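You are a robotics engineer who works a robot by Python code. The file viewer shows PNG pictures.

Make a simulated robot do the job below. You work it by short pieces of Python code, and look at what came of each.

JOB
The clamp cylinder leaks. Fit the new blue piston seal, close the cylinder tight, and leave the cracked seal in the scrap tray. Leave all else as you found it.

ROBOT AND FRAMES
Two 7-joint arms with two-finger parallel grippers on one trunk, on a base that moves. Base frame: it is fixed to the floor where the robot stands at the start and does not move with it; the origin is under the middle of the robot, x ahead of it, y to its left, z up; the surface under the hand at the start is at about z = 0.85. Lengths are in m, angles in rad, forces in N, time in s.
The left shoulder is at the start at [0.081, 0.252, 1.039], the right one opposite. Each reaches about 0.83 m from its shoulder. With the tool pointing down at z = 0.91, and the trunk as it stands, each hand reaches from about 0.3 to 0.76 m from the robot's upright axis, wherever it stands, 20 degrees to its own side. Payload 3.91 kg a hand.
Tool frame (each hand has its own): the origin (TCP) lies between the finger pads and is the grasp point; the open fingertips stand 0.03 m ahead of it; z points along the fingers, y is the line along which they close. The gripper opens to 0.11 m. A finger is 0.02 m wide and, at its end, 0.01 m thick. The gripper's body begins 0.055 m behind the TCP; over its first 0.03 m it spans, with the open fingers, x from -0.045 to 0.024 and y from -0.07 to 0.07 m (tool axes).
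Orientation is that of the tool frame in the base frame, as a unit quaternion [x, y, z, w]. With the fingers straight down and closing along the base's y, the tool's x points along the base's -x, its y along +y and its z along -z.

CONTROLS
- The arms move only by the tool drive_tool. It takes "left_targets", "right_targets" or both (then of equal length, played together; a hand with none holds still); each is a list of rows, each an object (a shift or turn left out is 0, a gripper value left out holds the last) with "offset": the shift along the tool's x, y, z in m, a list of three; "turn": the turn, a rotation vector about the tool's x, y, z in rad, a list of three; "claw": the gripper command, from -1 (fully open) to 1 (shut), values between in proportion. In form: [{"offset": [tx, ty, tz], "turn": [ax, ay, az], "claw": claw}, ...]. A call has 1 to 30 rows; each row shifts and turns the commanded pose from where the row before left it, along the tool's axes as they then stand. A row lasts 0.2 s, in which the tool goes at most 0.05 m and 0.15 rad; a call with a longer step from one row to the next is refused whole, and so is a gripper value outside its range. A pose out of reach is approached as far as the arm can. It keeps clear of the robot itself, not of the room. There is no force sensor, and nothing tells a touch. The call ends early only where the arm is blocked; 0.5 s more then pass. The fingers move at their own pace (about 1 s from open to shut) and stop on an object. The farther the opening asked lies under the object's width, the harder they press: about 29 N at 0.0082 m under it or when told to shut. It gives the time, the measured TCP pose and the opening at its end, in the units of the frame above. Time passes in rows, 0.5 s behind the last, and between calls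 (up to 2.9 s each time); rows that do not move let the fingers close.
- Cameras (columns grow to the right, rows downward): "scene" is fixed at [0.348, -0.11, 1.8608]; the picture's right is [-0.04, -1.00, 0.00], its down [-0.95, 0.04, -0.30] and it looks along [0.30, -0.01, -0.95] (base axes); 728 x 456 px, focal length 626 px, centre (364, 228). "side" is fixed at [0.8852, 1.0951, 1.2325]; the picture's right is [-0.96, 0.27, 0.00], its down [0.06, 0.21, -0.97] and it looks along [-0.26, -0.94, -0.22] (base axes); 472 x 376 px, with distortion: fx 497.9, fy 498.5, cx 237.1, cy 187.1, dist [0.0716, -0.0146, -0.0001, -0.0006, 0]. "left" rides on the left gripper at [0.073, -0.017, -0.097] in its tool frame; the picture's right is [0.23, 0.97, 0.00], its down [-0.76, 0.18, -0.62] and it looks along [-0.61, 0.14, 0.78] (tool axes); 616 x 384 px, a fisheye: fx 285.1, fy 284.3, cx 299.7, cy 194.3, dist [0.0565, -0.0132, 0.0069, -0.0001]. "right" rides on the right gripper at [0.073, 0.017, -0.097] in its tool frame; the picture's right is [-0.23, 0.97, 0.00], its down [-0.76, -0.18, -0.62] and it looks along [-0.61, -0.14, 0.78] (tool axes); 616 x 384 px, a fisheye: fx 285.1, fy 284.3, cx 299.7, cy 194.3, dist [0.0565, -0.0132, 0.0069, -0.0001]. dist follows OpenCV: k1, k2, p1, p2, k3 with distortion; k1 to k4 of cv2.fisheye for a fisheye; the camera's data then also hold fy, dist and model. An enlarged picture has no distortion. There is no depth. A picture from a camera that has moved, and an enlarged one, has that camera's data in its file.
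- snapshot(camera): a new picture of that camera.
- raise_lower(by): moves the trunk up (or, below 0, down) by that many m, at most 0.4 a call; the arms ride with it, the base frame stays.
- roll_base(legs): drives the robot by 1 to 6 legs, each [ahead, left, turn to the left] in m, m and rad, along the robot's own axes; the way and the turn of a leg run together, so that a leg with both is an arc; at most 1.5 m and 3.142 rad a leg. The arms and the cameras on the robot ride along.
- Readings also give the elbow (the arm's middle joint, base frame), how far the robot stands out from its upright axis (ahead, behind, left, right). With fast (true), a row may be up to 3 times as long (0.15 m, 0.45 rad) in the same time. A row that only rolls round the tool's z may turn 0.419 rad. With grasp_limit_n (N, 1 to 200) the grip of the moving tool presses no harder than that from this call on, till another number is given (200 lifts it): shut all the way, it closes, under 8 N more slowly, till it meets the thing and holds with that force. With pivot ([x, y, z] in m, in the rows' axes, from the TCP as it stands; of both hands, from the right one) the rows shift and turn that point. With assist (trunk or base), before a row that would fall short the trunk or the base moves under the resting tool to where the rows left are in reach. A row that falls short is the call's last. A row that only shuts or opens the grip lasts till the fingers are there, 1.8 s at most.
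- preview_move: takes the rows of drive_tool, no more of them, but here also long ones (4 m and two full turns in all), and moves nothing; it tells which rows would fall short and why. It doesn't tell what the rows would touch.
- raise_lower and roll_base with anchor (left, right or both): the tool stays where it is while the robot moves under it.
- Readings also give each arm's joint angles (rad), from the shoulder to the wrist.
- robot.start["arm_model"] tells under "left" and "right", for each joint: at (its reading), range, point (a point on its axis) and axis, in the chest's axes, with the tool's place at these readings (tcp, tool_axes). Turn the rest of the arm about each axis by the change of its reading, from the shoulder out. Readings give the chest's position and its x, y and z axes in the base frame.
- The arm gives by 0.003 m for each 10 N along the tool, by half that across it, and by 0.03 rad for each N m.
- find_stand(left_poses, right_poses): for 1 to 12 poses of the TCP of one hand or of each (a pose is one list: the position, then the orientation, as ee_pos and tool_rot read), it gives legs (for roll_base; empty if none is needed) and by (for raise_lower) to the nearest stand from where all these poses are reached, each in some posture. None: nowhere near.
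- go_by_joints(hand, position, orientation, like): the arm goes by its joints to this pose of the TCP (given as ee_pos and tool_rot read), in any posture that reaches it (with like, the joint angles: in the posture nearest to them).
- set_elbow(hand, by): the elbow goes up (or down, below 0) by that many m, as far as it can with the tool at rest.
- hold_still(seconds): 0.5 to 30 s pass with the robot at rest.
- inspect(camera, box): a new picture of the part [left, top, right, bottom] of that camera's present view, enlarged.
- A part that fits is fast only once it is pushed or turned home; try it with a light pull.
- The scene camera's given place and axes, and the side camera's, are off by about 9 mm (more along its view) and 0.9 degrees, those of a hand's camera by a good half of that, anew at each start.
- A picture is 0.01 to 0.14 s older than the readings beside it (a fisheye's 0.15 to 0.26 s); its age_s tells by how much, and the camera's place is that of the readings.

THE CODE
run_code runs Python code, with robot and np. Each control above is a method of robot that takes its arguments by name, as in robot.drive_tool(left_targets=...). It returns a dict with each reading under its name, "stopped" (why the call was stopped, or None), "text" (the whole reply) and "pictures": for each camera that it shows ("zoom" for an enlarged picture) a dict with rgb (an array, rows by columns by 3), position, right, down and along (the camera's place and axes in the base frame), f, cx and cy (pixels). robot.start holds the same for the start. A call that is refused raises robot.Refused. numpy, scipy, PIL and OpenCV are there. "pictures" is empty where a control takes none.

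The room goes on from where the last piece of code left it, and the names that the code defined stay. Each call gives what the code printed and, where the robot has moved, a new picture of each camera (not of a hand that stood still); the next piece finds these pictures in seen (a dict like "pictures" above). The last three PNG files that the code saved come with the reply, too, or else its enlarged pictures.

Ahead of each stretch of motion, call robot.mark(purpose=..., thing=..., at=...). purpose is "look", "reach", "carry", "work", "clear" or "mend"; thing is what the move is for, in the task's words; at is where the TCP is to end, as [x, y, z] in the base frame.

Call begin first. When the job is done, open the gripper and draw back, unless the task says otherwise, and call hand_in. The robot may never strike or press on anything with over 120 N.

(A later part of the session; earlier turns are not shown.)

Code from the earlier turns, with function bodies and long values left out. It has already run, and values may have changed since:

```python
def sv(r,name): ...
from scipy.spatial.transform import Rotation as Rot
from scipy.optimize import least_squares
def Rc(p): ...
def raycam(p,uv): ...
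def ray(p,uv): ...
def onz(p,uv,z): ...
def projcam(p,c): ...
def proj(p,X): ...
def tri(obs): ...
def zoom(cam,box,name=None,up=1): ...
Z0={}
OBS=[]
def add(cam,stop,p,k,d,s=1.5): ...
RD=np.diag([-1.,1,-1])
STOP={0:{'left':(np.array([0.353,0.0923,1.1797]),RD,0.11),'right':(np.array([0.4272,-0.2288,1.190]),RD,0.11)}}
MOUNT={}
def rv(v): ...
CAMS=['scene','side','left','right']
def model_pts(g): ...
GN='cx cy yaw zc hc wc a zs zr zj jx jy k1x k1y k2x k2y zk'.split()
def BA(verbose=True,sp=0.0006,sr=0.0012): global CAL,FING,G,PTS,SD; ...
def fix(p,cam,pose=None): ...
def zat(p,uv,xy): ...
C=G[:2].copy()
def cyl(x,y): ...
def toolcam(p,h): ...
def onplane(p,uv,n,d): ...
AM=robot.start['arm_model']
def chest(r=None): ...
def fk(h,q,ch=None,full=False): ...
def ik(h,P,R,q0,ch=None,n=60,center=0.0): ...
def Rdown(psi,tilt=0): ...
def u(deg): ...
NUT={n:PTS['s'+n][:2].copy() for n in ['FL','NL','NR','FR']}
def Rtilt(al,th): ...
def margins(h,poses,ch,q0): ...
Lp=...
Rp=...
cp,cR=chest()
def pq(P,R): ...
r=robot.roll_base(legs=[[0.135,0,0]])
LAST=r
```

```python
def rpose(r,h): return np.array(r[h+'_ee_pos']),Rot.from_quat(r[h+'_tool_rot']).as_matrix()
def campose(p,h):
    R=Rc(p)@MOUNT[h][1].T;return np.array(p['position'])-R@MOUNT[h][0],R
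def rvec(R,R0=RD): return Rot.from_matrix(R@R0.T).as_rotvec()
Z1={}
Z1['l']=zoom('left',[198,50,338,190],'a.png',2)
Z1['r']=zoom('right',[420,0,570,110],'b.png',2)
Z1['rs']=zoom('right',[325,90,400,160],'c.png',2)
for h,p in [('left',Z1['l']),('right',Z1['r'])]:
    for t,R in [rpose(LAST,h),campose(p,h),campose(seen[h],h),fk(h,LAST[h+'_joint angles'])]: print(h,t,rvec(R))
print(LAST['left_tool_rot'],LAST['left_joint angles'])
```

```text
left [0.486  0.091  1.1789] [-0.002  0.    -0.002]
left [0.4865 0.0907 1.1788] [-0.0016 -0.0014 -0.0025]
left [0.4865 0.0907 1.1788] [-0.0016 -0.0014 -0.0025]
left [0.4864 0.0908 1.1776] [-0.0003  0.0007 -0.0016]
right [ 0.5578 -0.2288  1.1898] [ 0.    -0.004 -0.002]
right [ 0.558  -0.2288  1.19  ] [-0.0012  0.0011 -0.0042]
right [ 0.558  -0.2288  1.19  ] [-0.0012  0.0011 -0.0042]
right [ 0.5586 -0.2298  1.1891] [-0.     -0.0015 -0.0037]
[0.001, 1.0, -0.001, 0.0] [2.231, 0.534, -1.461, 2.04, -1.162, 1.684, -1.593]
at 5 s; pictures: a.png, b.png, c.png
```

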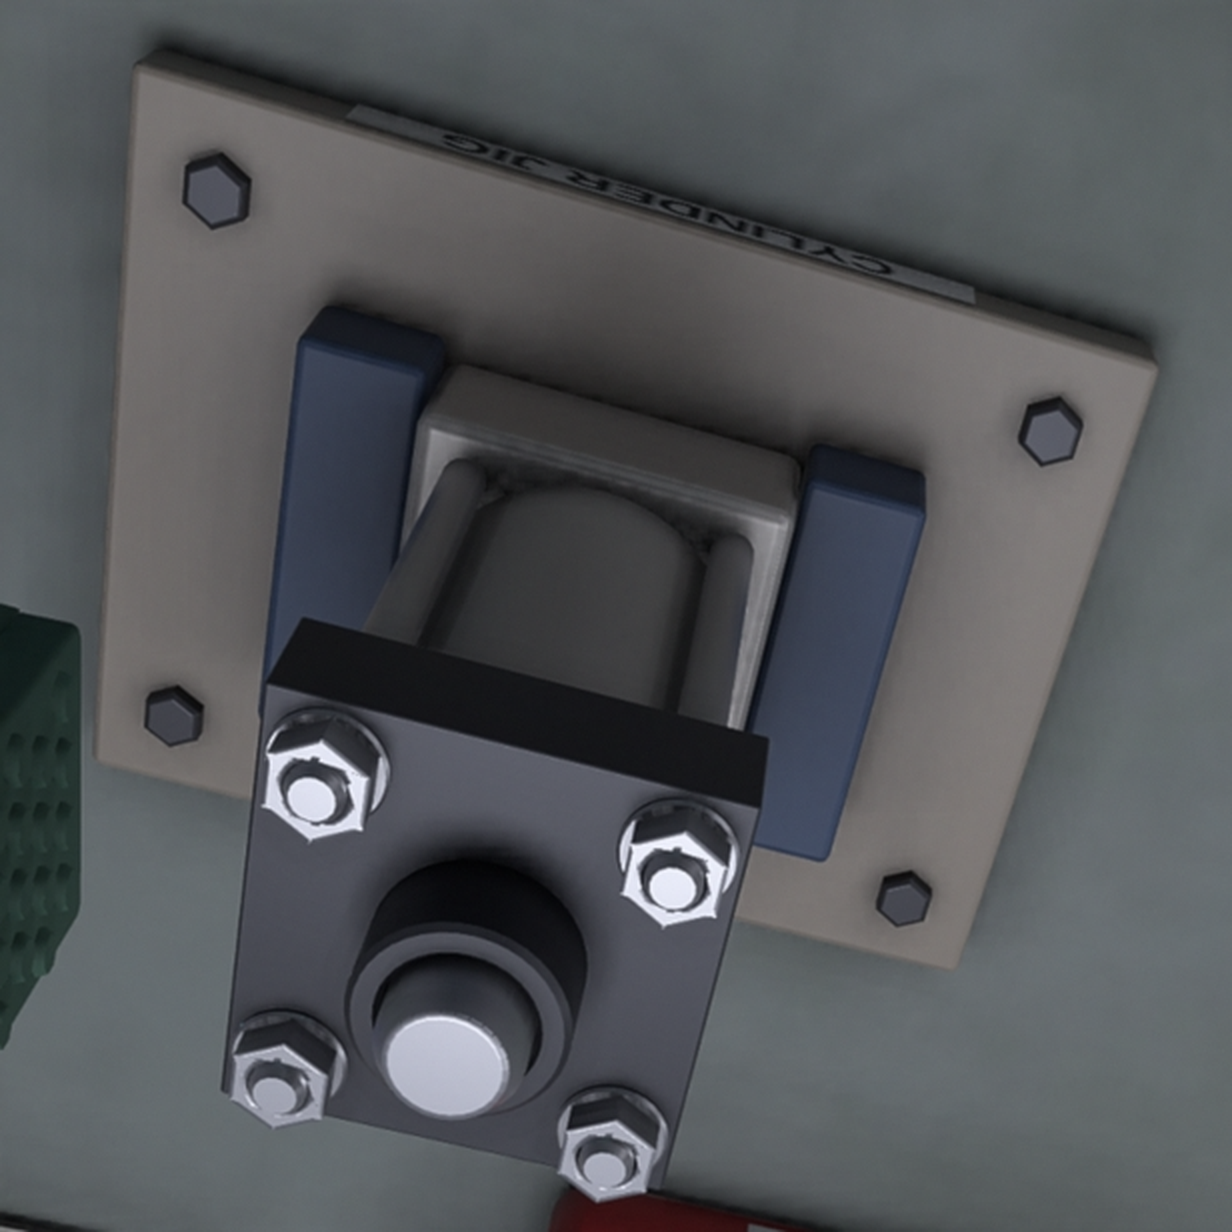

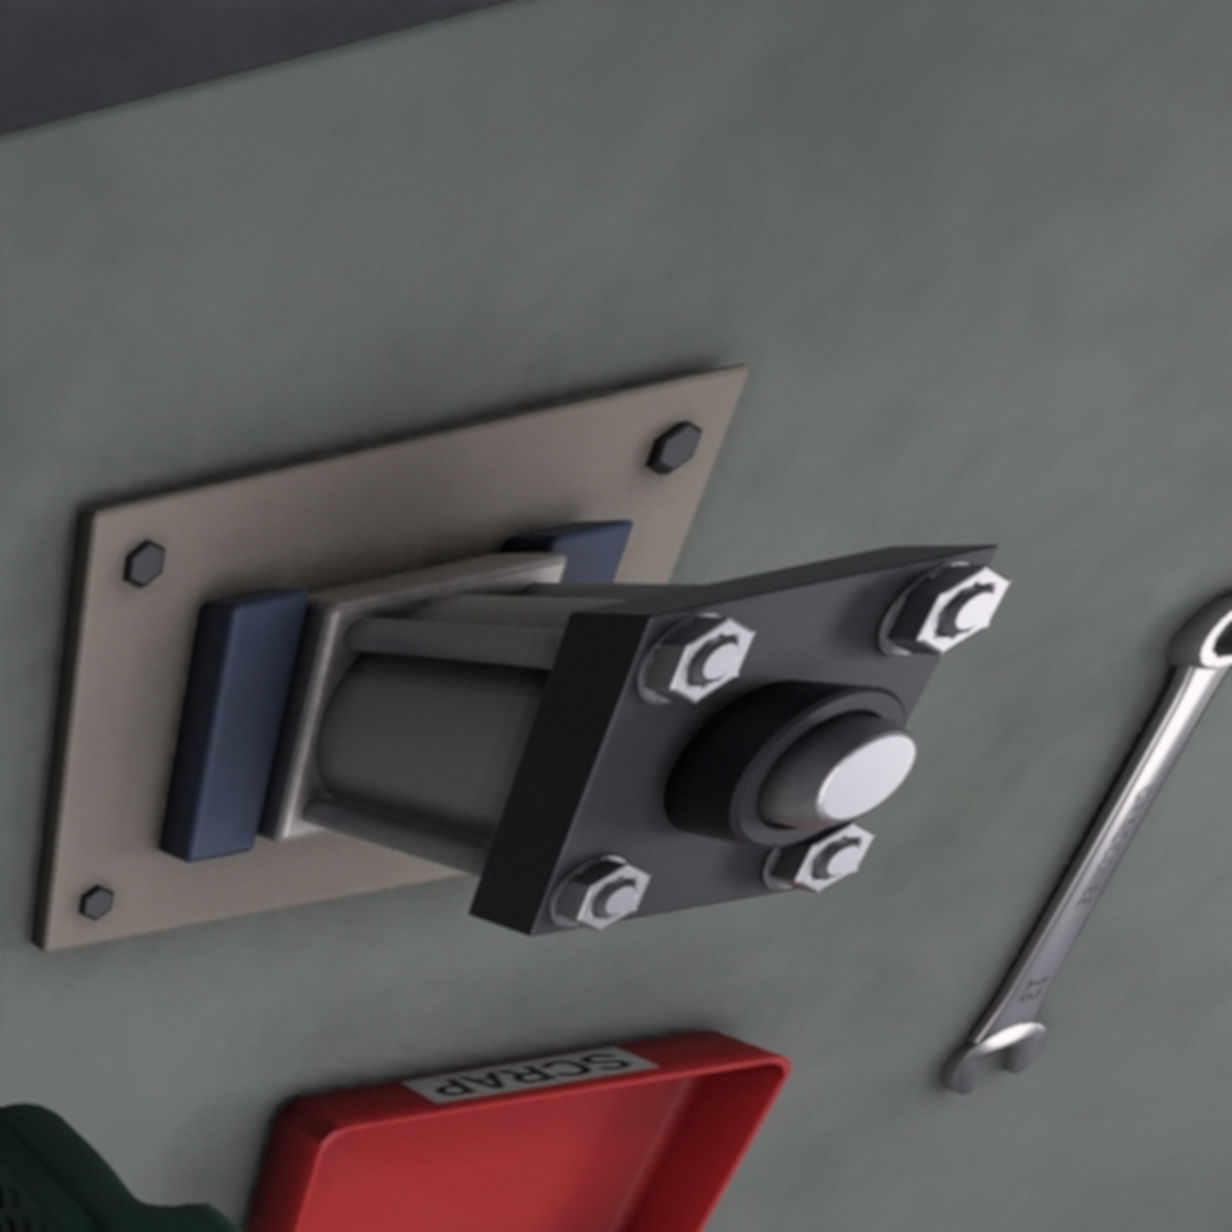

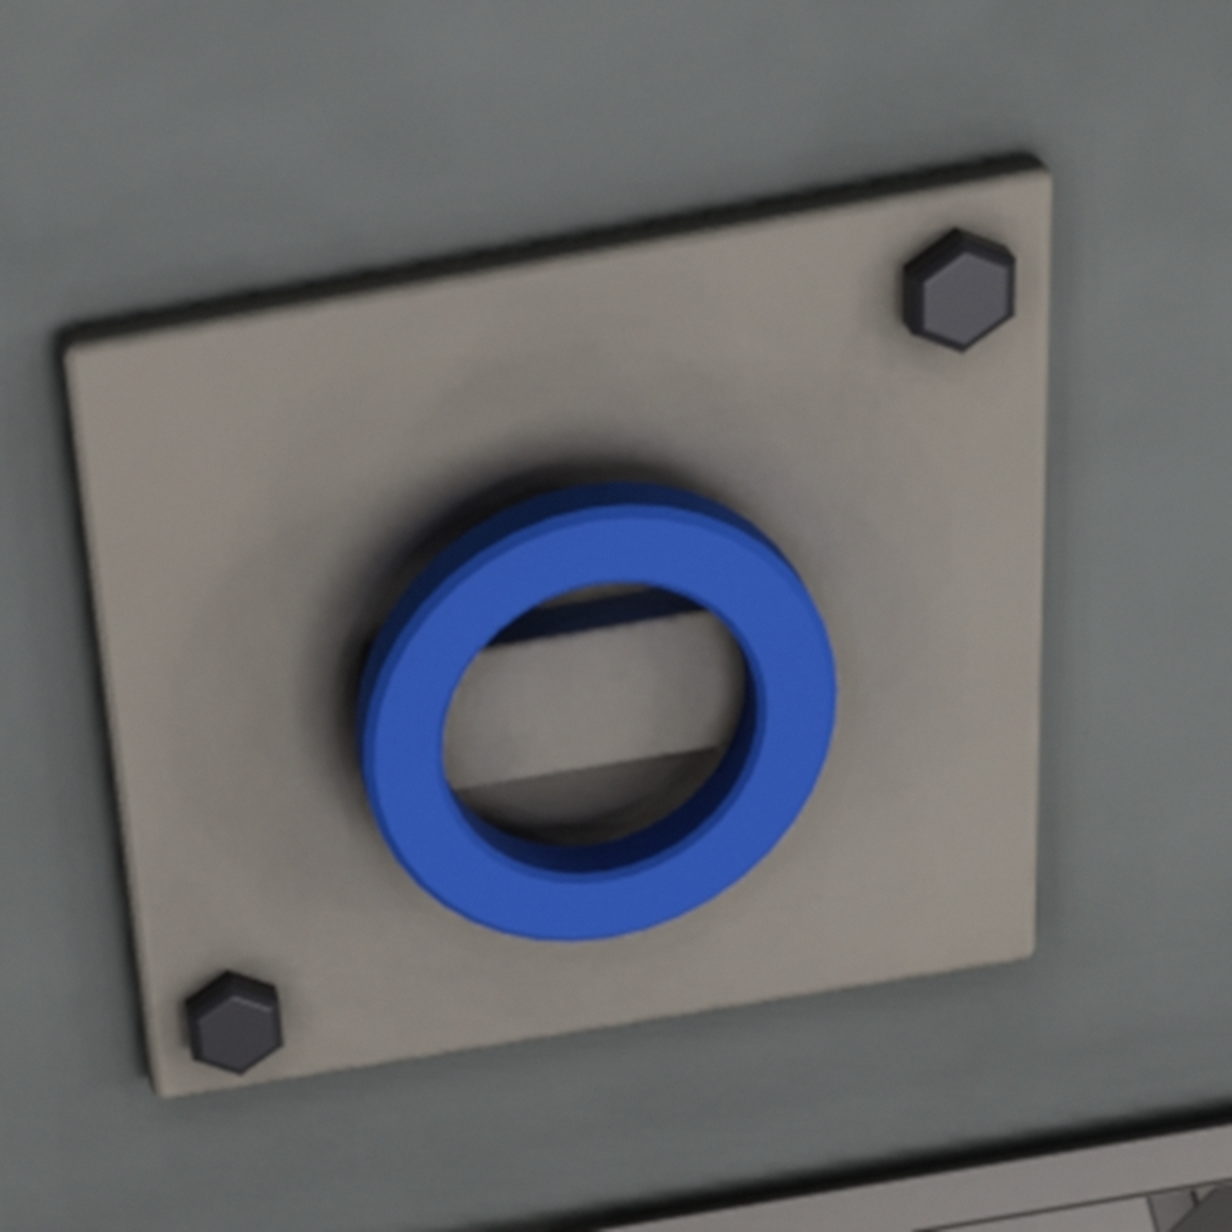

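```python
def avgpose(L,w=None):
    w=np.ones(len(L)) if w is None else np.array(w,float)
    return np.average([t for t,R in L],0,weights=w),Rot.from_matrix([R for t,R in L]).mean(w).as_matrix()
def meas(h,r=None,p=None):
    r=r or LAST;L=[rpose(r,h),fk(h,r[h+'_joint angles'],chest(r))];w=[1,.5]
    if p is not None: L.append(campose(p,h));w.append(1)
    return avgpose(L,w)
STOP[1]={'left':(*meas('left',p=Z1['l']),0.11),'right':(*meas('right',p=Z1['r']),0.11)}
add('left',1,Z1['l'],2,dict(cNR=(267,685),cNL=(760,807),bNR=(302,619),bNL=(769,738),cFR=(221,1090),sNR=(311,799),sNL=(673,887),sFR=(275,1097),sFL=(603,1169),rod=(447,1066),jNR=(215,195),jNL=(1052,435),jFR=(171,721),jFL=(904,904)),2)
add('right',1,Z1['r'],2,dict(cNR=(649,617),cNL=(997,545),bNR=(571,615),cFR=(530,935),bFR=(470,913),sNR=(722,661),sNL=(974,610),sFR=(618,899),sFL=(845,859),rod=(867,775),jNR=(148,564),jNL=(679,448),jFR=(99,904)),2)
add('right',1,Z1['rs'],2,dict(kNL=(966,297),kFR=(238,1033)),3)
BA(sr=0.0015)
C=G[:2].copy();YAW=G[2];NUT={n:PTS['s'+n][:2].copy() for n in ['FL','NL','NR','FR']}
CMD={h:STOP[1][h][:2] for h in ['left','right']};CLAW={'left':-1.,'right':-1.}
def claw(w): return float(np.clip(1-2*w/0.11,-1,1))
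def seg(P0,R0,P1,R1,v=0.04,w=0.13,n=None,roll=None):
    """poses from (P0,R0) to (P1,R1), excluding the first"""
    d=Rot.from_matrix(R1@R0.T).as_rotvec() if roll is None else np.array(roll,float)
    n=n or max(1,int(np.ceil(max(np.linalg.norm(P1-P0)/v,np.linalg.norm(d)/w)-1e-9)))
    return [(P0+(P1-P0)*k/n,rv(d*k/n)@R0) for k in range(1,n+1)]
def torows(h,poses,claws=None,start=None):
    P,R=start or CMD[h];rows=[]
    for i,(P1,R1) in enumerate(poses):
        row=dict(offset=[float(x) for x in R.T@(P1-P)],turn=[float(x) for x in Rot.from_matrix(R.T@R1).as_rotvec()])
        if claws is not None and claws[i] is not None: row['claw']=float(claws[i])
        rows.append(row);P,R=P1,R1
    return rows
def report(h,r=None):
    r=r or LAST;t,R=meas(h,r);P,Rm=CMD[h]
    print(f"{h} t={r['time_s']} cmd={P} err_mm={(t-P)*1000} rot_mrad={np.round(rvec(R,Rm)*1000,1)} open={r[h+'_opening']} q={np.array(r[h+'_joint angles'])} stopped={r['stopped']}")
def run(left=None,right=None,lc=None,rc=None,quiet=False,**kw):
    global LAST
    pl={'left':(list(left),lc) if left else None,'right':(list(right),rc) if right else None};pl={h:v for h,v in pl.items() if v}
    n=max(len(v[0]) for v in pl.values());D={}
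    for h,(ps,c) in pl.items():
        c=[c]*len(ps) if (c is None or np.isscalar(c)) else list(c)
        D[h]=(ps+[ps[-1]]*(n-len(ps)),c+[None]*(n-len(c)))
    nch=int(np.ceil(n/30));sz=int(np.ceil(n/nch))
    for i in range(0,n,sz):
        a={h+'_targets':torows(h,ps[i:i+sz],c[i:i+sz]) for h,(ps,c) in D.items()}
        r=robot.drive_tool(**a,**kw);LAST=r
        for h,(ps,c) in D.items():
            CMD[h]=ps[i:i+sz][-1]
            for x in c[i:i+sz]:
                if x is not None: CLAW[h]=x
        if r['stopped'] or 'short' in r['text']:
            print('!!!',r['text']);raise RuntimeError('stopped')
    if not quiet:
        for h in D: report(h)
    return r
def path(h,*wps,start=None,**kw):
    P,R=start or CMD[h];out=[]
    for wp in wps:
        k=dict(kw);k.update(wp[2] if len(wp)>2 else {})
        s=seg(P,R,np.array(wp[0],float),wp[1],**k);out+=s;P,R=s[-1]
    return out
def prev(h,poses):
    rows=torows(h,poses);step=int(np.ceil(len(rows)/30))
    if step>1: rows=torows(h,poses[step-1::step]+([poses[-1]] if len(poses)%step else []))[:30]
    print(h,'preview:',robot.preview_move(**{h+'_targets':rows})['text'])
```

```text
cost 36.9496395505344 251
scene [ 0.0041  0.0006  0.0083  0.0082 -0.001  -0.0154] [0.001  0.0011 0.0018 0.001  0.0011 0.0016]
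side [ 0.0034 -0.0018 -0.0041 -0.0053 -0.005   0.0018] [0.0021 0.0019 0.003  0.0013 0.0016 0.0009]
left [-0.0035  0.0007  0.0031  0.0079 -0.0072 -0.001 ] [0.0003 0.0005 0.0008 0.0015 0.0016 0.0013]
right [-0.0047 -0.0006  0.0008  0.0101  0.0059  0.0012] [0.0003 0.0005 0.0008 0.0015 0.002  0.0013]
{'cx': (np.float64(0.581), np.float64(0.0006)), 'cy': (np.float64(0.0473), np.float64(0.0005)), 'yaw': (np.float64(-0.0473), np.float64(0.0015)), 'zc': (np.float64(1.0067), np.float64(0.0009)), 'hc': (np.float64(0.0213), np.float64(0.0002)), 'wc': (np.float64(0.0321), np.float64(0.0001)), 'a': (np.float64(0.0232), np.float64(0.0001)), 'zs': (np.float64(1.017), np.float64(0.0009)), 'zr': (np.float64(1.0348), np.float64(0.0009)), 'zj': (np.float64(0.8696), np.float64(0.0011)), 'jx': (np.float64(0.0489), np.float64(0.0001)), 'jy': (np.float64(0.0738), np.float64(0.0002)), 'k1x': (np.float64(0.663), np.float64(0.0007)), 'k1y': (np.float64(-0.1162), np.float64(0.0006)), 'k2x': (np.float64(0.7291), np.float64(0.0008)), 'k2y': (np.float64(-0.1993), np.float64(0.0007)), 'zk': (np.float64(0.8615), np.float64(0.0012))}
fing [0.0097 0.0008 0.03  ]
(0, 'left') [ 0.     -0.0002 -0.0004 -0.0005 -0.0003  0.0005]
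(0, 'right') [-0.0008  0.0007  0.0006  0.0003 -0.0007  0.0009]
(1, 'left') [ 0.0003 -0.0001 -0.0001  0.0005  0.0004 -0.0002]
(1, 'right') [ 0.0004 -0.0003 -0.0001  0.0002  0.0011 -0.001 ]
at 5 s; pictures: none, as the robot has not moved
```

```python
a=fix(Z0['sc_sp1'],'scene');b=fix(Z0['sc_sp2'],'scene');s=fix(Z0['si_sp'],'side')
RING=tri([(b,np.array([730,600])/2),(s,np.array([1207,446])/3)])[0]
T1=tri([(a,np.array([710,545])/2),(s,np.array([418,590])/3)])[0]
hd=(T1-RING)[:2];hd/=np.linalg.norm(hd);PSP=np.degrees(np.arctan2(hd[1],hd[0]));print(RING,T1,PSP)
GSP=RING[:2]+hd*0.046
robot.mark(purpose='reach',thing='spanner',at=[*map(float,GSP),0.883])
P=path('left',([GSP[0]-.01,GSP[1]-.015,0.98],Rdown(PSP)),([*GSP,0.93],Rdown(PSP),dict(v=.028)))
prev('left',P)
run(left=P,lc=claw(0.032))
Z2={}
Z2['l']=zoom('left',[220,20,400,200],'a.png',2)
Z2['l2']=zoom('left',[230,140,370,280],'b.png',2)
Z2['s']=zoom('side',[160,240,280,325],'c.png',3)
```

```text
[0.6274 0.3275 0.8609] [0.7482 0.3361 0.8578] 4.0587214451584535
left preview: every row is in reach
left t=7.8 cmd=[0.6733 0.3307 0.93  ] err_mm=[-2.0817  1.5047  0.0974] rot_mrad=[-0.5  1.4  1.1] open=0.0327 q=[ 1.782  0.86  -1.702  1.475 -1.614  1.361 -2.443] stopped=None
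at 8 s; pictures: scene, left, side, a.png, b.png, c.png
```

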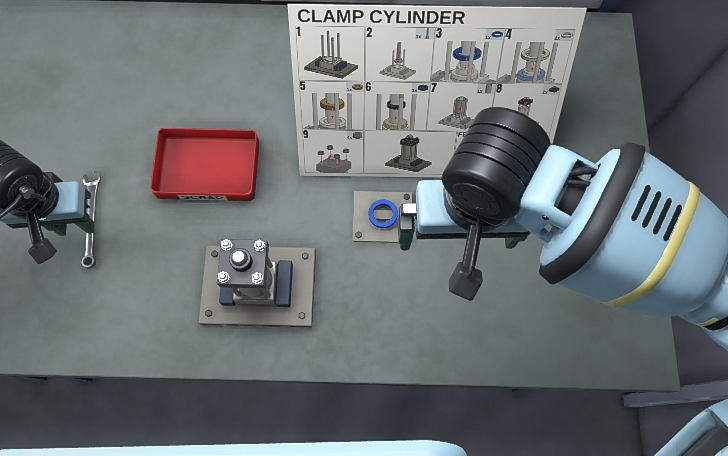

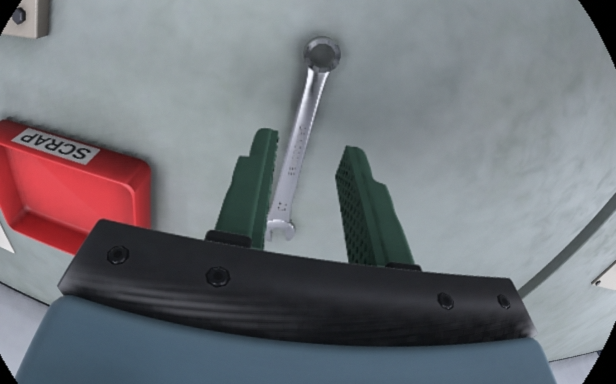

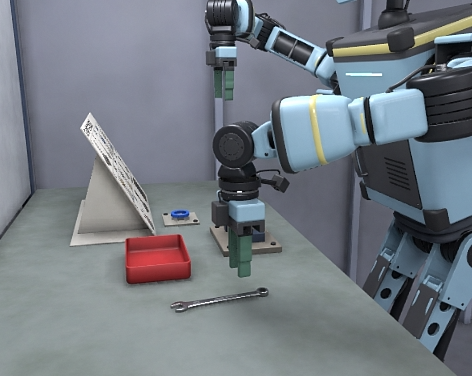

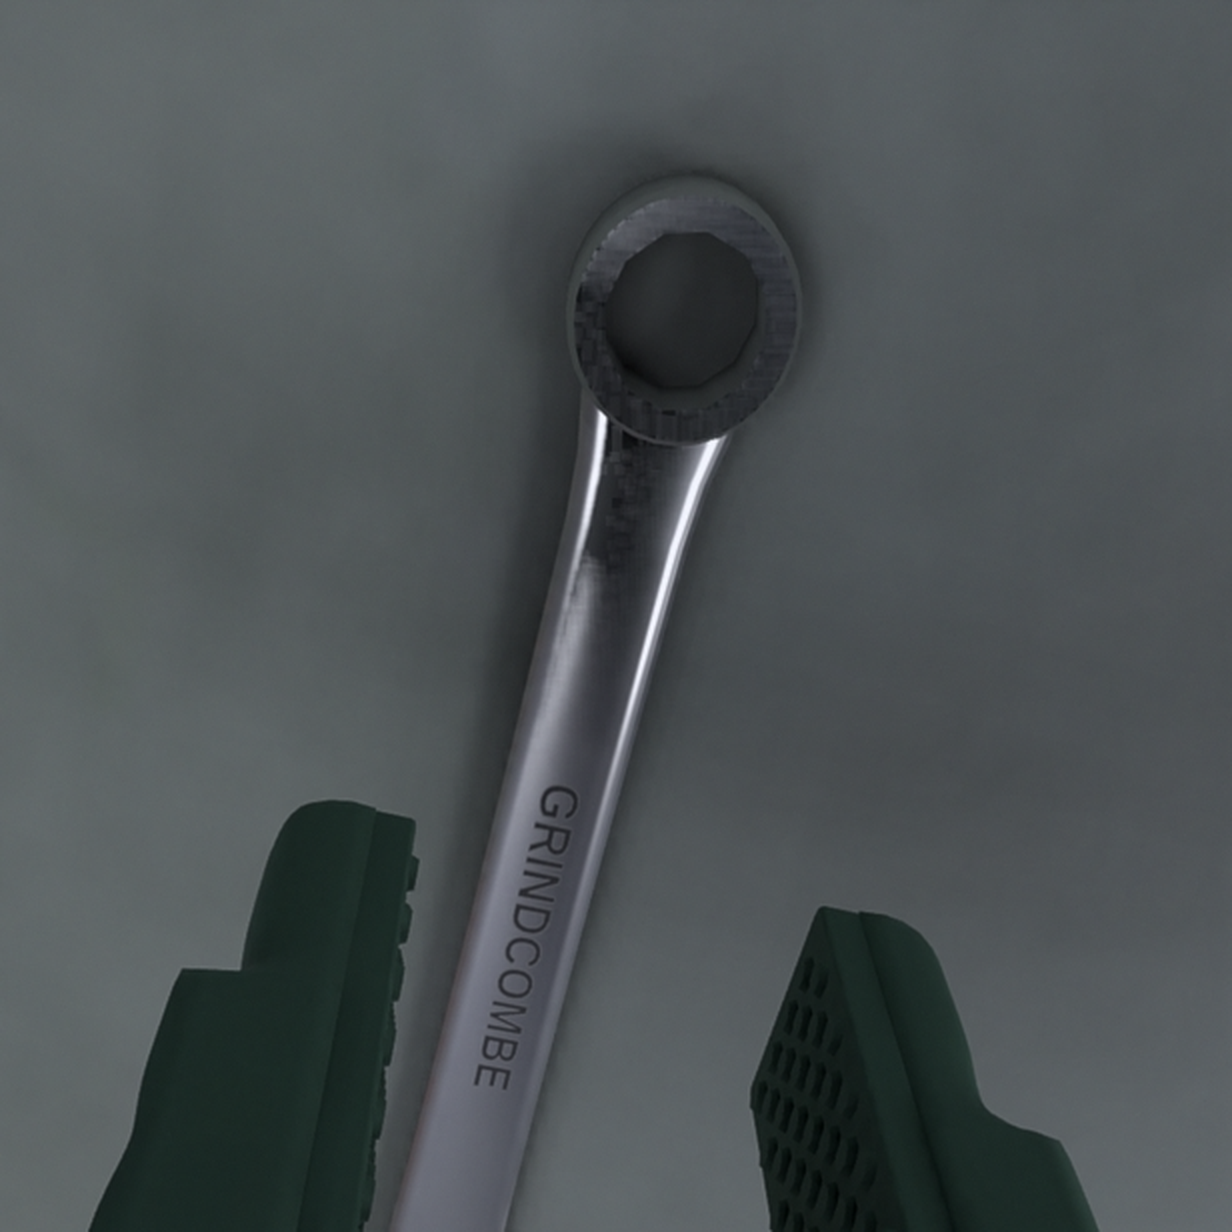

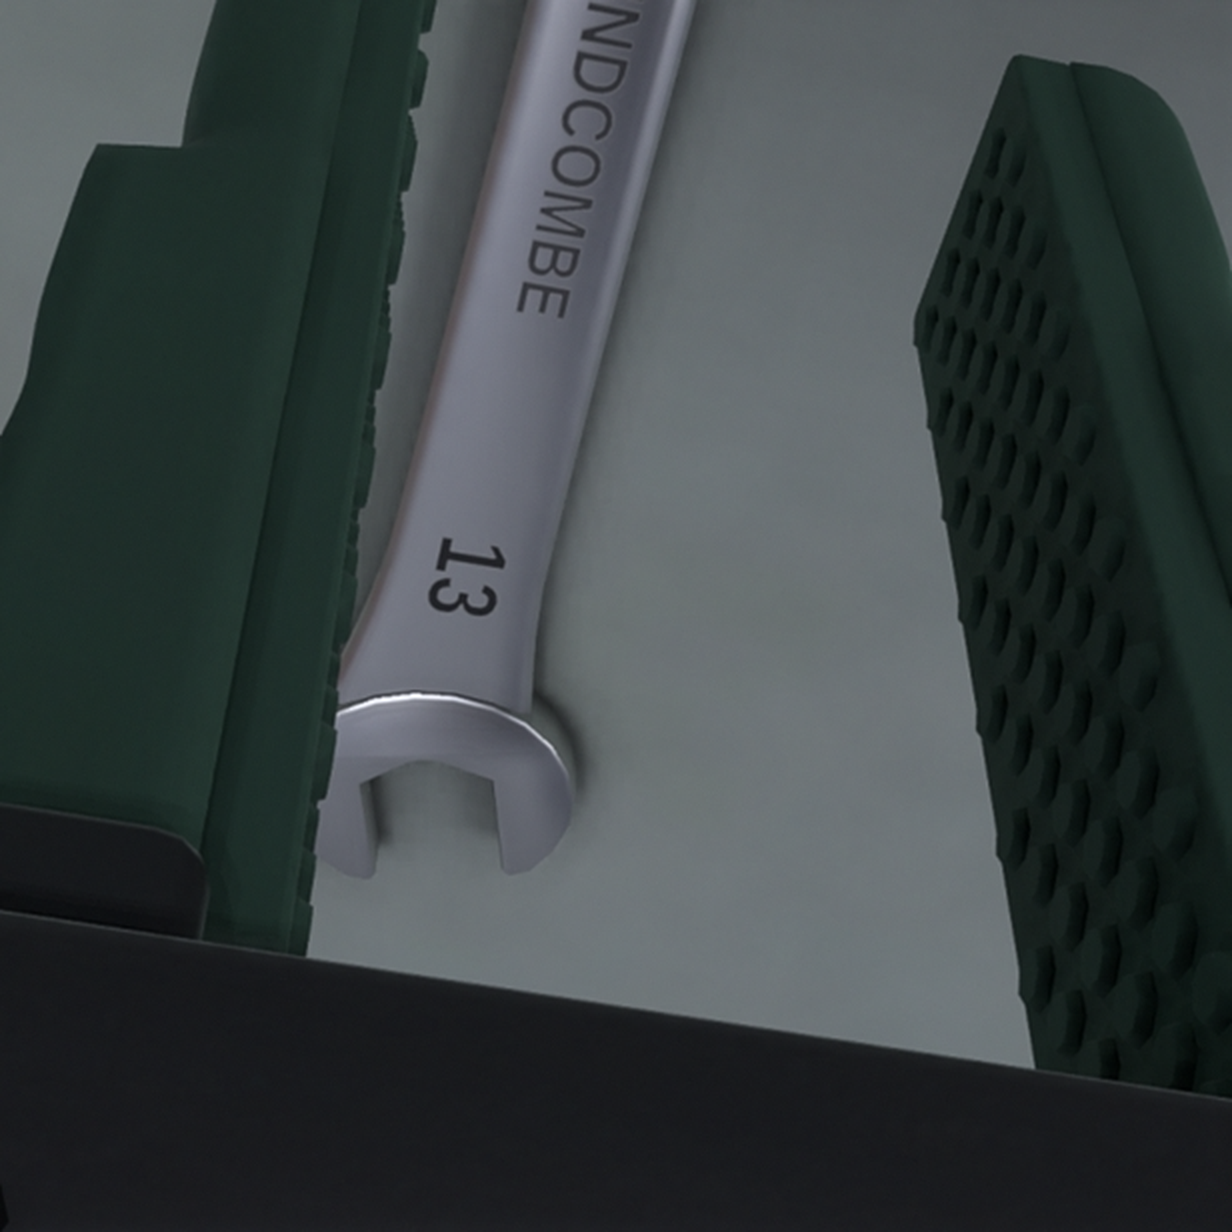

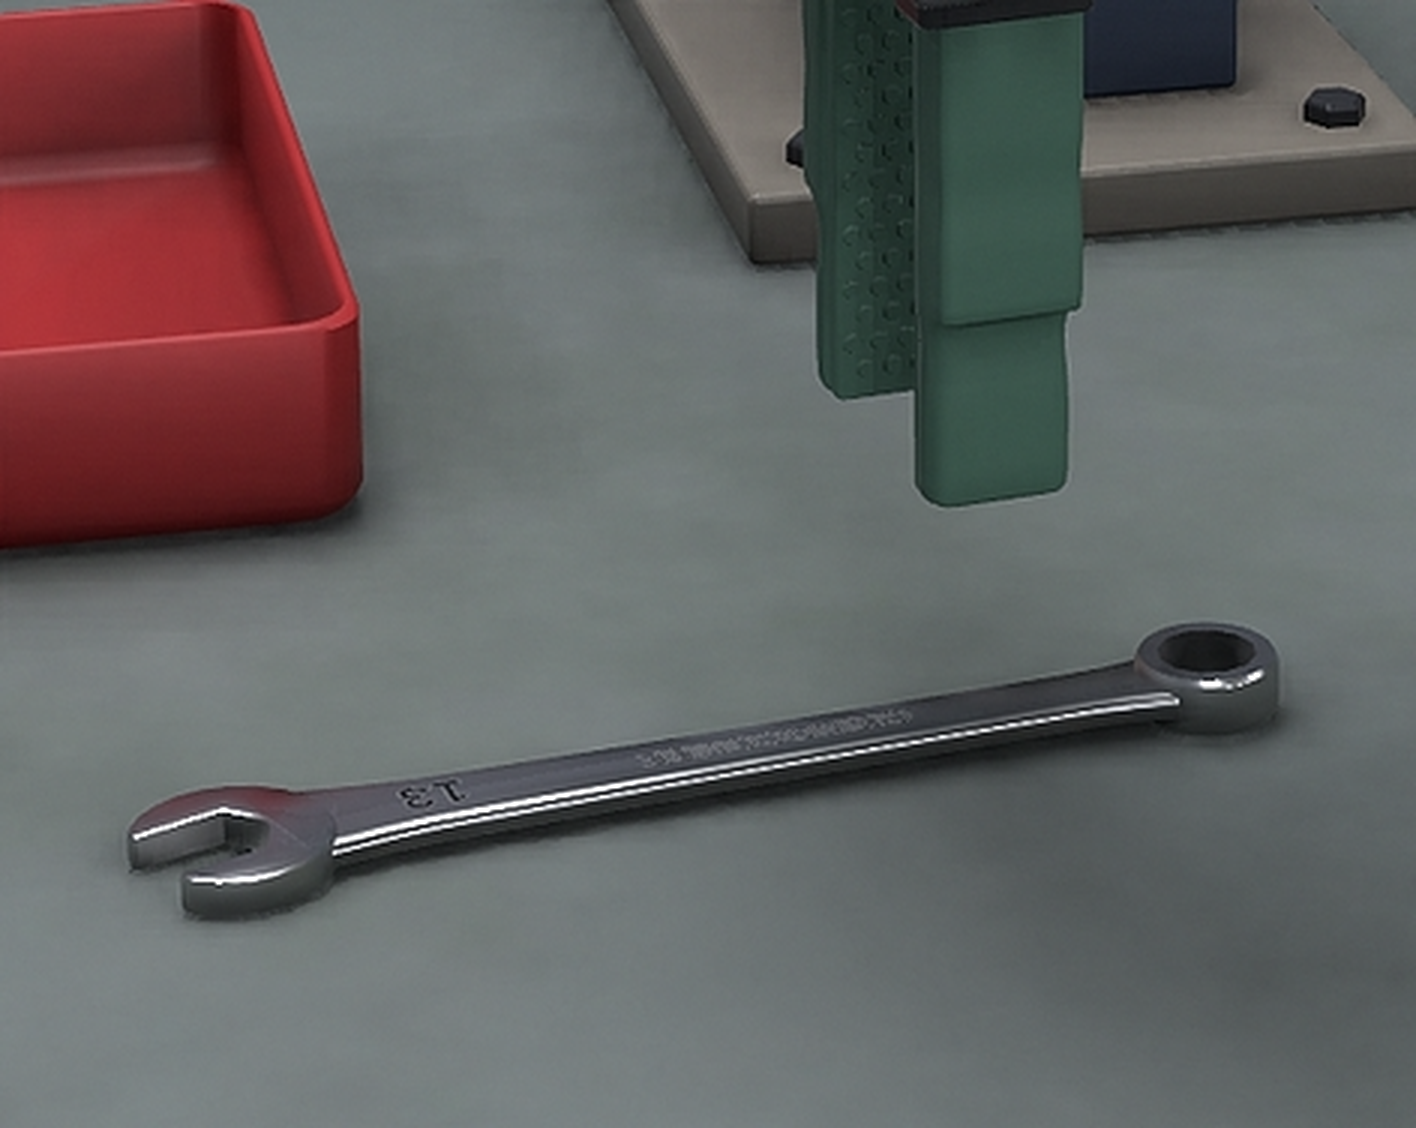

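```python
r=robot.snapshot(camera='left');print(r.keys(),r['text'])
h='left'
for t,R in [rpose(LAST,h),campose(Z2['l'],h),campose(Z2['l2'],h),campose(r['pictures'][h],h),fk(h,LAST[h+'_joint angles'])]: print(h,(t-CMD[h][0])*1000,rvec(R,CMD[h][1])*1000)
print(LAST['text'])
pose=meas('left',p=Z2['l'])
l1=fix(Z2['l'],'left',pose);l2=fix(Z2['l2'],'left',pose)
print('ring',RING,onz(l1,np.array([684,320])/2,RING[2]),tri([(l1,np.array([684,320])/2),(b,np.array([730,600])/2),(s,np.array([1207,446])/3)]))
print('3',T1,onz(l2,np.array([462,598])/2,T1[2]),tri([(l2,np.array([462,598])/2),(a,np.array([710,545])/2),(s,np.array([418,590])/3)]))
print('G',tri([(l1,np.array([559,802])/2),(b,np.array([762,135])/2),(s,np.array([897,511])/3)]))
for n,uv,uv2 in [('rootR',(360,782),(774,301)),('rootL',(493,780),(641,343)),('V',(424,759),(717,351)),('tipR',(368,878),(748,183)),('tipL',(508,872),(612,229))]: print(n,tri([(l2,np.array(uv)/2),(a,np.array(uv2)/2)]))
for uv in [(550,600),(672,600),(496,820),(608,820)]: print(onz(l1,np.array(uv)/2,0.856))
```

```text
dict_keys(['stopped', 'text', 'taken', 'pictures']) taken
left [-2.4607  1.2501  0.5   ] [-0.0708  1.9994  1.2028]
left [-2.3604  1.1698  0.812 ] [ 0.3204 -0.0681  0.8991]
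left [-2.3604  1.1698  0.812 ] [ 0.3204 -0.0681  0.8991]
left [-2.3604  1.1698  0.812 ] [ 0.3204 -0.0681  0.8991]
left [-1.3237  2.014  -0.7078] [-1.2692  0.0887  0.7901]
time_s: 7.8
left_ee_pos: [0.6708, 0.332, 0.9305]
left_tool_rot: [-0.036, 0.999, 0.0, -0.001]
left_opening: 0.0327
left_joint angles: [1.782, 0.86, -1.702, 1.475, -1.614, 1.361, -2.443]
left_elbow: [0.4114, 0.4833, 1.187]
right_ee_pos: [0.5594, -0.2288, 1.1902]
right_tool_rot: [0.001, 1.0, 0.0, 0.002]
right_opening: 0.11
right_joint angles: [2.498, 0.82, -1.843, 1.892, 2.021, -1.625, 1.026]
right_elbow: [0.3773, -0.4773, 1.3501]
left joints allow a turn about the tool's z of: [0.524, -5.411]
trunk travel left (down, up): [-0.469, 0.046]
robot x, y, heading: [0.1316, -0.0007, -0.009]
stands out: [0.59, 0.28, 0.555, 0.548]
chest position: [0.1524, 0.001, 1.2175]
chest axes: [[0.953, -0.0031, -0.3029], [0.0033, 1.0, -0.0001], [0.3029, -0.0009, 0.953]]
ring [0.6274 0.3275 0.8609] [0.6282 0.3274 0.8609] (array([0.6276, 0.3275, 0.8609]), [np.float64(0.0005263636439153707), np.float64(8.907306923709223e-05), np.float64(0.000480682661717941)])
3 [0.7482 0.3361 0.8578] [0.7466 0.3358 0.8578] (array([0.7479, 0.336 , 0.8574]), [np.float64(0.0007502690695100115), np.float64(0.0009087361197242505), np.float64(0.00030684285035389856)])
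G (array([0.6762, 0.3309, 0.8583]), [np.float64(3.829037865907622e-05), np.float64(0.0004149805027012649), np.float64(0.0004065282146649738)])
rootR (array([0.7769, 0.3334, 0.8542]), [np.float64(0.0005700211736996243), np.float64(0.0005700211736994522)])
rootL (array([0.7722, 0.3462, 0.8548]), [np.float64(0.0007506390930412986), np.float64(0.0007506390930413168)])
V (array([0.7713, 0.3386, 0.8547]), [np.float64(0.0004629181071083695), np.float64(0.00046291810710830534)])
tipR (array([0.7902, 0.3374, 0.8544]), [np.float64(0.0005748261928651155), np.float64(0.0005748261928652467)])
tipL (array([0.7857, 0.3513, 0.8537]), [np.float64(0.0005601046598090474), np.float64(0.0005601046598091722)])
[0.6567 0.3238 0.856 ]
[0.6531 0.3355 0.856 ]
[0.6812 0.3252 0.856 ]
[0.6776 0.3369 0.856 ]
at 8 s; pictures: none, as the robot has not moved
```

```python
FREE={}
def BA(verbose=True,sp=0.0004,sr=0.0012):
    global CAL,G,FING,PTS,SD,C,YAW,NUT
    keys=sorted({(o[1],o[0]) for o in OBS if o[0] in('left','right')}|{(o[1],'left' if o[3][1]=='l' else 'right') for o in OBS if o[3][0]=='f'})
    fn=sorted(FREE);n0=44+6*len(keys)
    def unpack(x):
        cal={c:x[6*i:6*i+6] for i,c in enumerate(CAMS)};g=x[24:41];f=x[41:44]
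        sd={k:x[44+6*i:50+6*i] for i,k in enumerate(keys)};fp={k:x[n0+3*i:n0+3*i+3] for i,k in enumerate(fn)};return cal,g,f,sd,fp
    def res(x,det=False):
        cal,g,f,sd,fp=unpack(x);P=model_pts(g);P.update(fp);r=[]
        TL={k:(STOP[k[0]][k[1]][0]+sd[k][:3],rv(sd[k][3:])@STOP[k[0]][k[1]][1],STOP[k[0]][k[1]][2]) for k in keys}
        cr={c:rv(cal[c][3:]) for c in CAMS};fx={c:(np.array(robot.start['pictures'][c]['position']),Rc(robot.start['pictures'][c])) for c in CAMS[:2]}
        for cam,st,p,n,uv,s in OBS:
            if cam in('left','right'):
                t,R,_=TL[(st,cam)];Rn=R@MOUNT[cam][1];pn=t+R@MOUNT[cam][0]
            else: pn,Rn=fx[cam]
            Rt=Rn@cr[cam];pt=pn+Rn@cal[cam][:3]
            if n[0]=='f':
                t,R,op=TL[(st,'left' if n[1]=='l' else 'right')]
                X=t+R@[(1 if n[2]=='+' else -1)*f[0],(1 if n[3]=='+' else -1)*(op/2+f[1]),f[2]]
            else: X=P[n]
            c=(X-pt)@Rt
            r.append((p['f']*c[:2]/c[2]+[p['cx'],p['cy']]-uv)/s)
        if det: return r
        for c in CAMS:
            k=1 if c in('scene','side') else .6
            r+= [cal[c][:3]/(np.array([.006,.006,.01])*k),cal[c][3:]/(.011*k)]
        r.append((f-[.01,0,.03])/[.001,.0007,.0007])
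        for k in keys: r+=[sd[k][:3]/sp,sd[k][3:]/sr]
        return np.concatenate(r)
    x0=np.r_[np.concatenate([CAL[c] for c in CAMS]),G,FING,np.zeros(6*len(keys)),np.array([FREE[k] for k in fn]).ravel()]
    s=least_squares(res,x0,x_scale=0.001,loss='soft_l1',f_scale=2,max_nfev=30)
    CAL,G,FING,SD,fp=unpack(s.x);FREE.update(fp);PTS=model_pts(G)
    C=G[:2].copy();YAW=G[2];NUT={n:PTS['s'+n][:2].copy() for n in ['FL','NL','NR','FR']}
    sig=np.sqrt(np.diag(np.linalg.inv(s.jac.T@s.jac)))
    if verbose:
        print('cost',s.cost,len(s.fun))
        for i,c in enumerate(CAMS): print(c,CAL[c])
        print(' '.join(f'{n}={v:.4f}±{e*1e3:.1f}' for n,v,e in zip(GN,G,sig[24:41])));print('fing',FING)
        for k in keys: print(k,SD[k]*1000)
        for o,e in zip(OBS,res(s.x,True)):
            if np.abs(e).max()>2: print(o[0],o[1],o[3],e)
def meas(h,r=None,p=None):
    r=r or LAST;L=[rpose(r,h),fk(h,r[h+'_joint angles'],chest(r))];w=[1,.2]
    if p is not None: L.append(campose(p,h));w.append(1)
    return avgpose(L,w)
STOP[2]={'left':(*meas('left',p=Z2['l']),0.0327)}
FREE.update(pring=RING,p3=T1,pG=np.array([.676,.331,.858]),prR=np.array([.777,.333,.856]),prL=np.array([.772,.346,.856]),pV=np.array([.771,.338,.856]))
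add('left',2,Z2['l'],2,dict(pring=(684,320),pG=(559,802)),3)
add('left',2,Z2['l'],2,{'fl+-':(416,819),'fl++':(821,905),'fl-+':(750,1098)},4)
add('left',2,Z2['l2'],2,dict(p3=(462,598),prR=(360,782),prL=(493,780),pV=(424,759)),3)
add('scene',0,Z0['sc_sp1'],2,dict(p3=(710,545),prR=(774,301),prL=(641,343),pV=(717,351)),3)
add('scene',0,Z0['sc_sp2'],2,dict(pring=(730,600),pG=(762,135)),2)
add('side',0,Z0['si_sp'],3,dict(pring=(1207,446),p3=(418,590),prR=(224,611)),3)
add('side',0,Z0['si_sp'],3,dict(pG=(897,511)),6)
add('side',2,Z2['s'],3,{'fl--':(838,400)},3)
BA();print(FREE)
s=fix(Z0['si_sp'],'side');print('table',zat(s,np.array([1280,500])/3,FREE['pring'][:2]))
sj=fix(Z0['si_jig'],'side');sc=fix(Z0['sc_jig'],'scene');X=tri([(sj,np.array([1287,745])/3),(sc,np.array([168,848])/2)])[0];print(X,zat(sj,np.array([1289,828])/3,X[:2]))
```

```text
cost 48.56668598516623 297
scene [ 0.0034 -0.0009  0.0084  0.007  -0.0001 -0.0162]
side [ 0.0012 -0.001  -0.0076 -0.0053 -0.0036  0.0015]
left [-0.0035  0.0007  0.003   0.0074 -0.0072 -0.0012]
right [-0.0046 -0.0007  0.0009  0.01    0.0049  0.0013]
cx=0.5815±0.3 cy=0.0472±0.3 yaw=-0.0473±1.1 zc=1.0060±0.8 hc=0.0213±0.2 wc=0.0322±0.0 a=0.0232±0.0 zs=1.0163±0.8 zr=1.0341±0.8 zj=0.8684±0.8 jx=0.0490±0.1 jy=0.0739±0.1 k1x=0.6637±0.4 k1y=-0.1165±0.4 k2x=0.7298±0.5 k2y=-0.1997±0.5 zk=0.8603±0.9
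fing [0.0097 0.0008 0.03  ]
(0, 'left') [-0.0985 -0.1397 -0.5484 -0.4375  0.2951  0.1769]
(0, 'right') [-0.68    0.4706  0.45    0.5546 -0.4632  0.8999]
(1, 'left') [ 0.3367 -0.0518 -0.144   0.4328  0.4434 -0.1554]
(1, 'right') [ 0.4214 -0.3838 -0.1916 -0.2453  0.7409 -1.1582]
(2, 'left') [-0.0719  0.1355  0.4494  0.1241 -0.6705  0.2121]
{'pring': array([0.6281, 0.3277, 0.8593]), 'p3': array([0.749 , 0.3363, 0.8559]), 'pG': array([0.6771, 0.3311, 0.8565]), 'prR': array([0.7765, 0.3331, 0.8549]), 'prL': array([0.7721, 0.3459, 0.8551]), 'pV': array([0.7712, 0.3384, 0.8549])}
table (np.float64(0.8510156851142154), np.float64(-0.011137183841693873))
[0.5216 0.1393 0.8634] (np.float64(0.8513054142708438), np.float64(-0.0005273759117621672))
at 8 s; pictures: none, as the robot has not moved
```

```python
def sync(h,p=None,k=1.0,kr=0.5):
    t,R=meas(h,p=p);P,Rm=CMD[h];CMD[h]=(P+k*(t-P),rv(kr*rvec(R,Rm))@Rm)
sync('left',Z2['l'])
hd=(FREE['p3']-FREE['pring'])[:2];hd/=np.linalg.norm(hd);PSP=np.degrees(np.arctan2(hd[1],hd[0]));GSP=FREE['pring'][:2]+hd*0.046;print(PSP,GSP)
P=path('left',([*GSP,0.89],Rdown(PSP),dict(v=.022)),([*GSP,0.8812],Rdown(PSP),dict(n=2)))
run(left=P+[P[-1]],lc=[None]*len(P)+[1])
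SPGRIP=meas('left')
Z3={}
Z3['s']=zoom('side',[160,255,280,325],'a.png',3)
Z3['l']=zoom('left',[220,0,400,180],'b.png',2)
```

```text
4.092080149523142 [0.674  0.3309]
left t=9.5 cmd=[0.674  0.3309 0.8812] err_mm=[ 2.5538 -0.5551 -1.2865] rot_mrad=[0.  1.7 0.8] open=0.0119 q=[ 1.693  0.808 -1.716  1.384 -1.649  1.274 -2.468] stopped=None
at 10 s; pictures: scene, left, side, a.png, b.png
```

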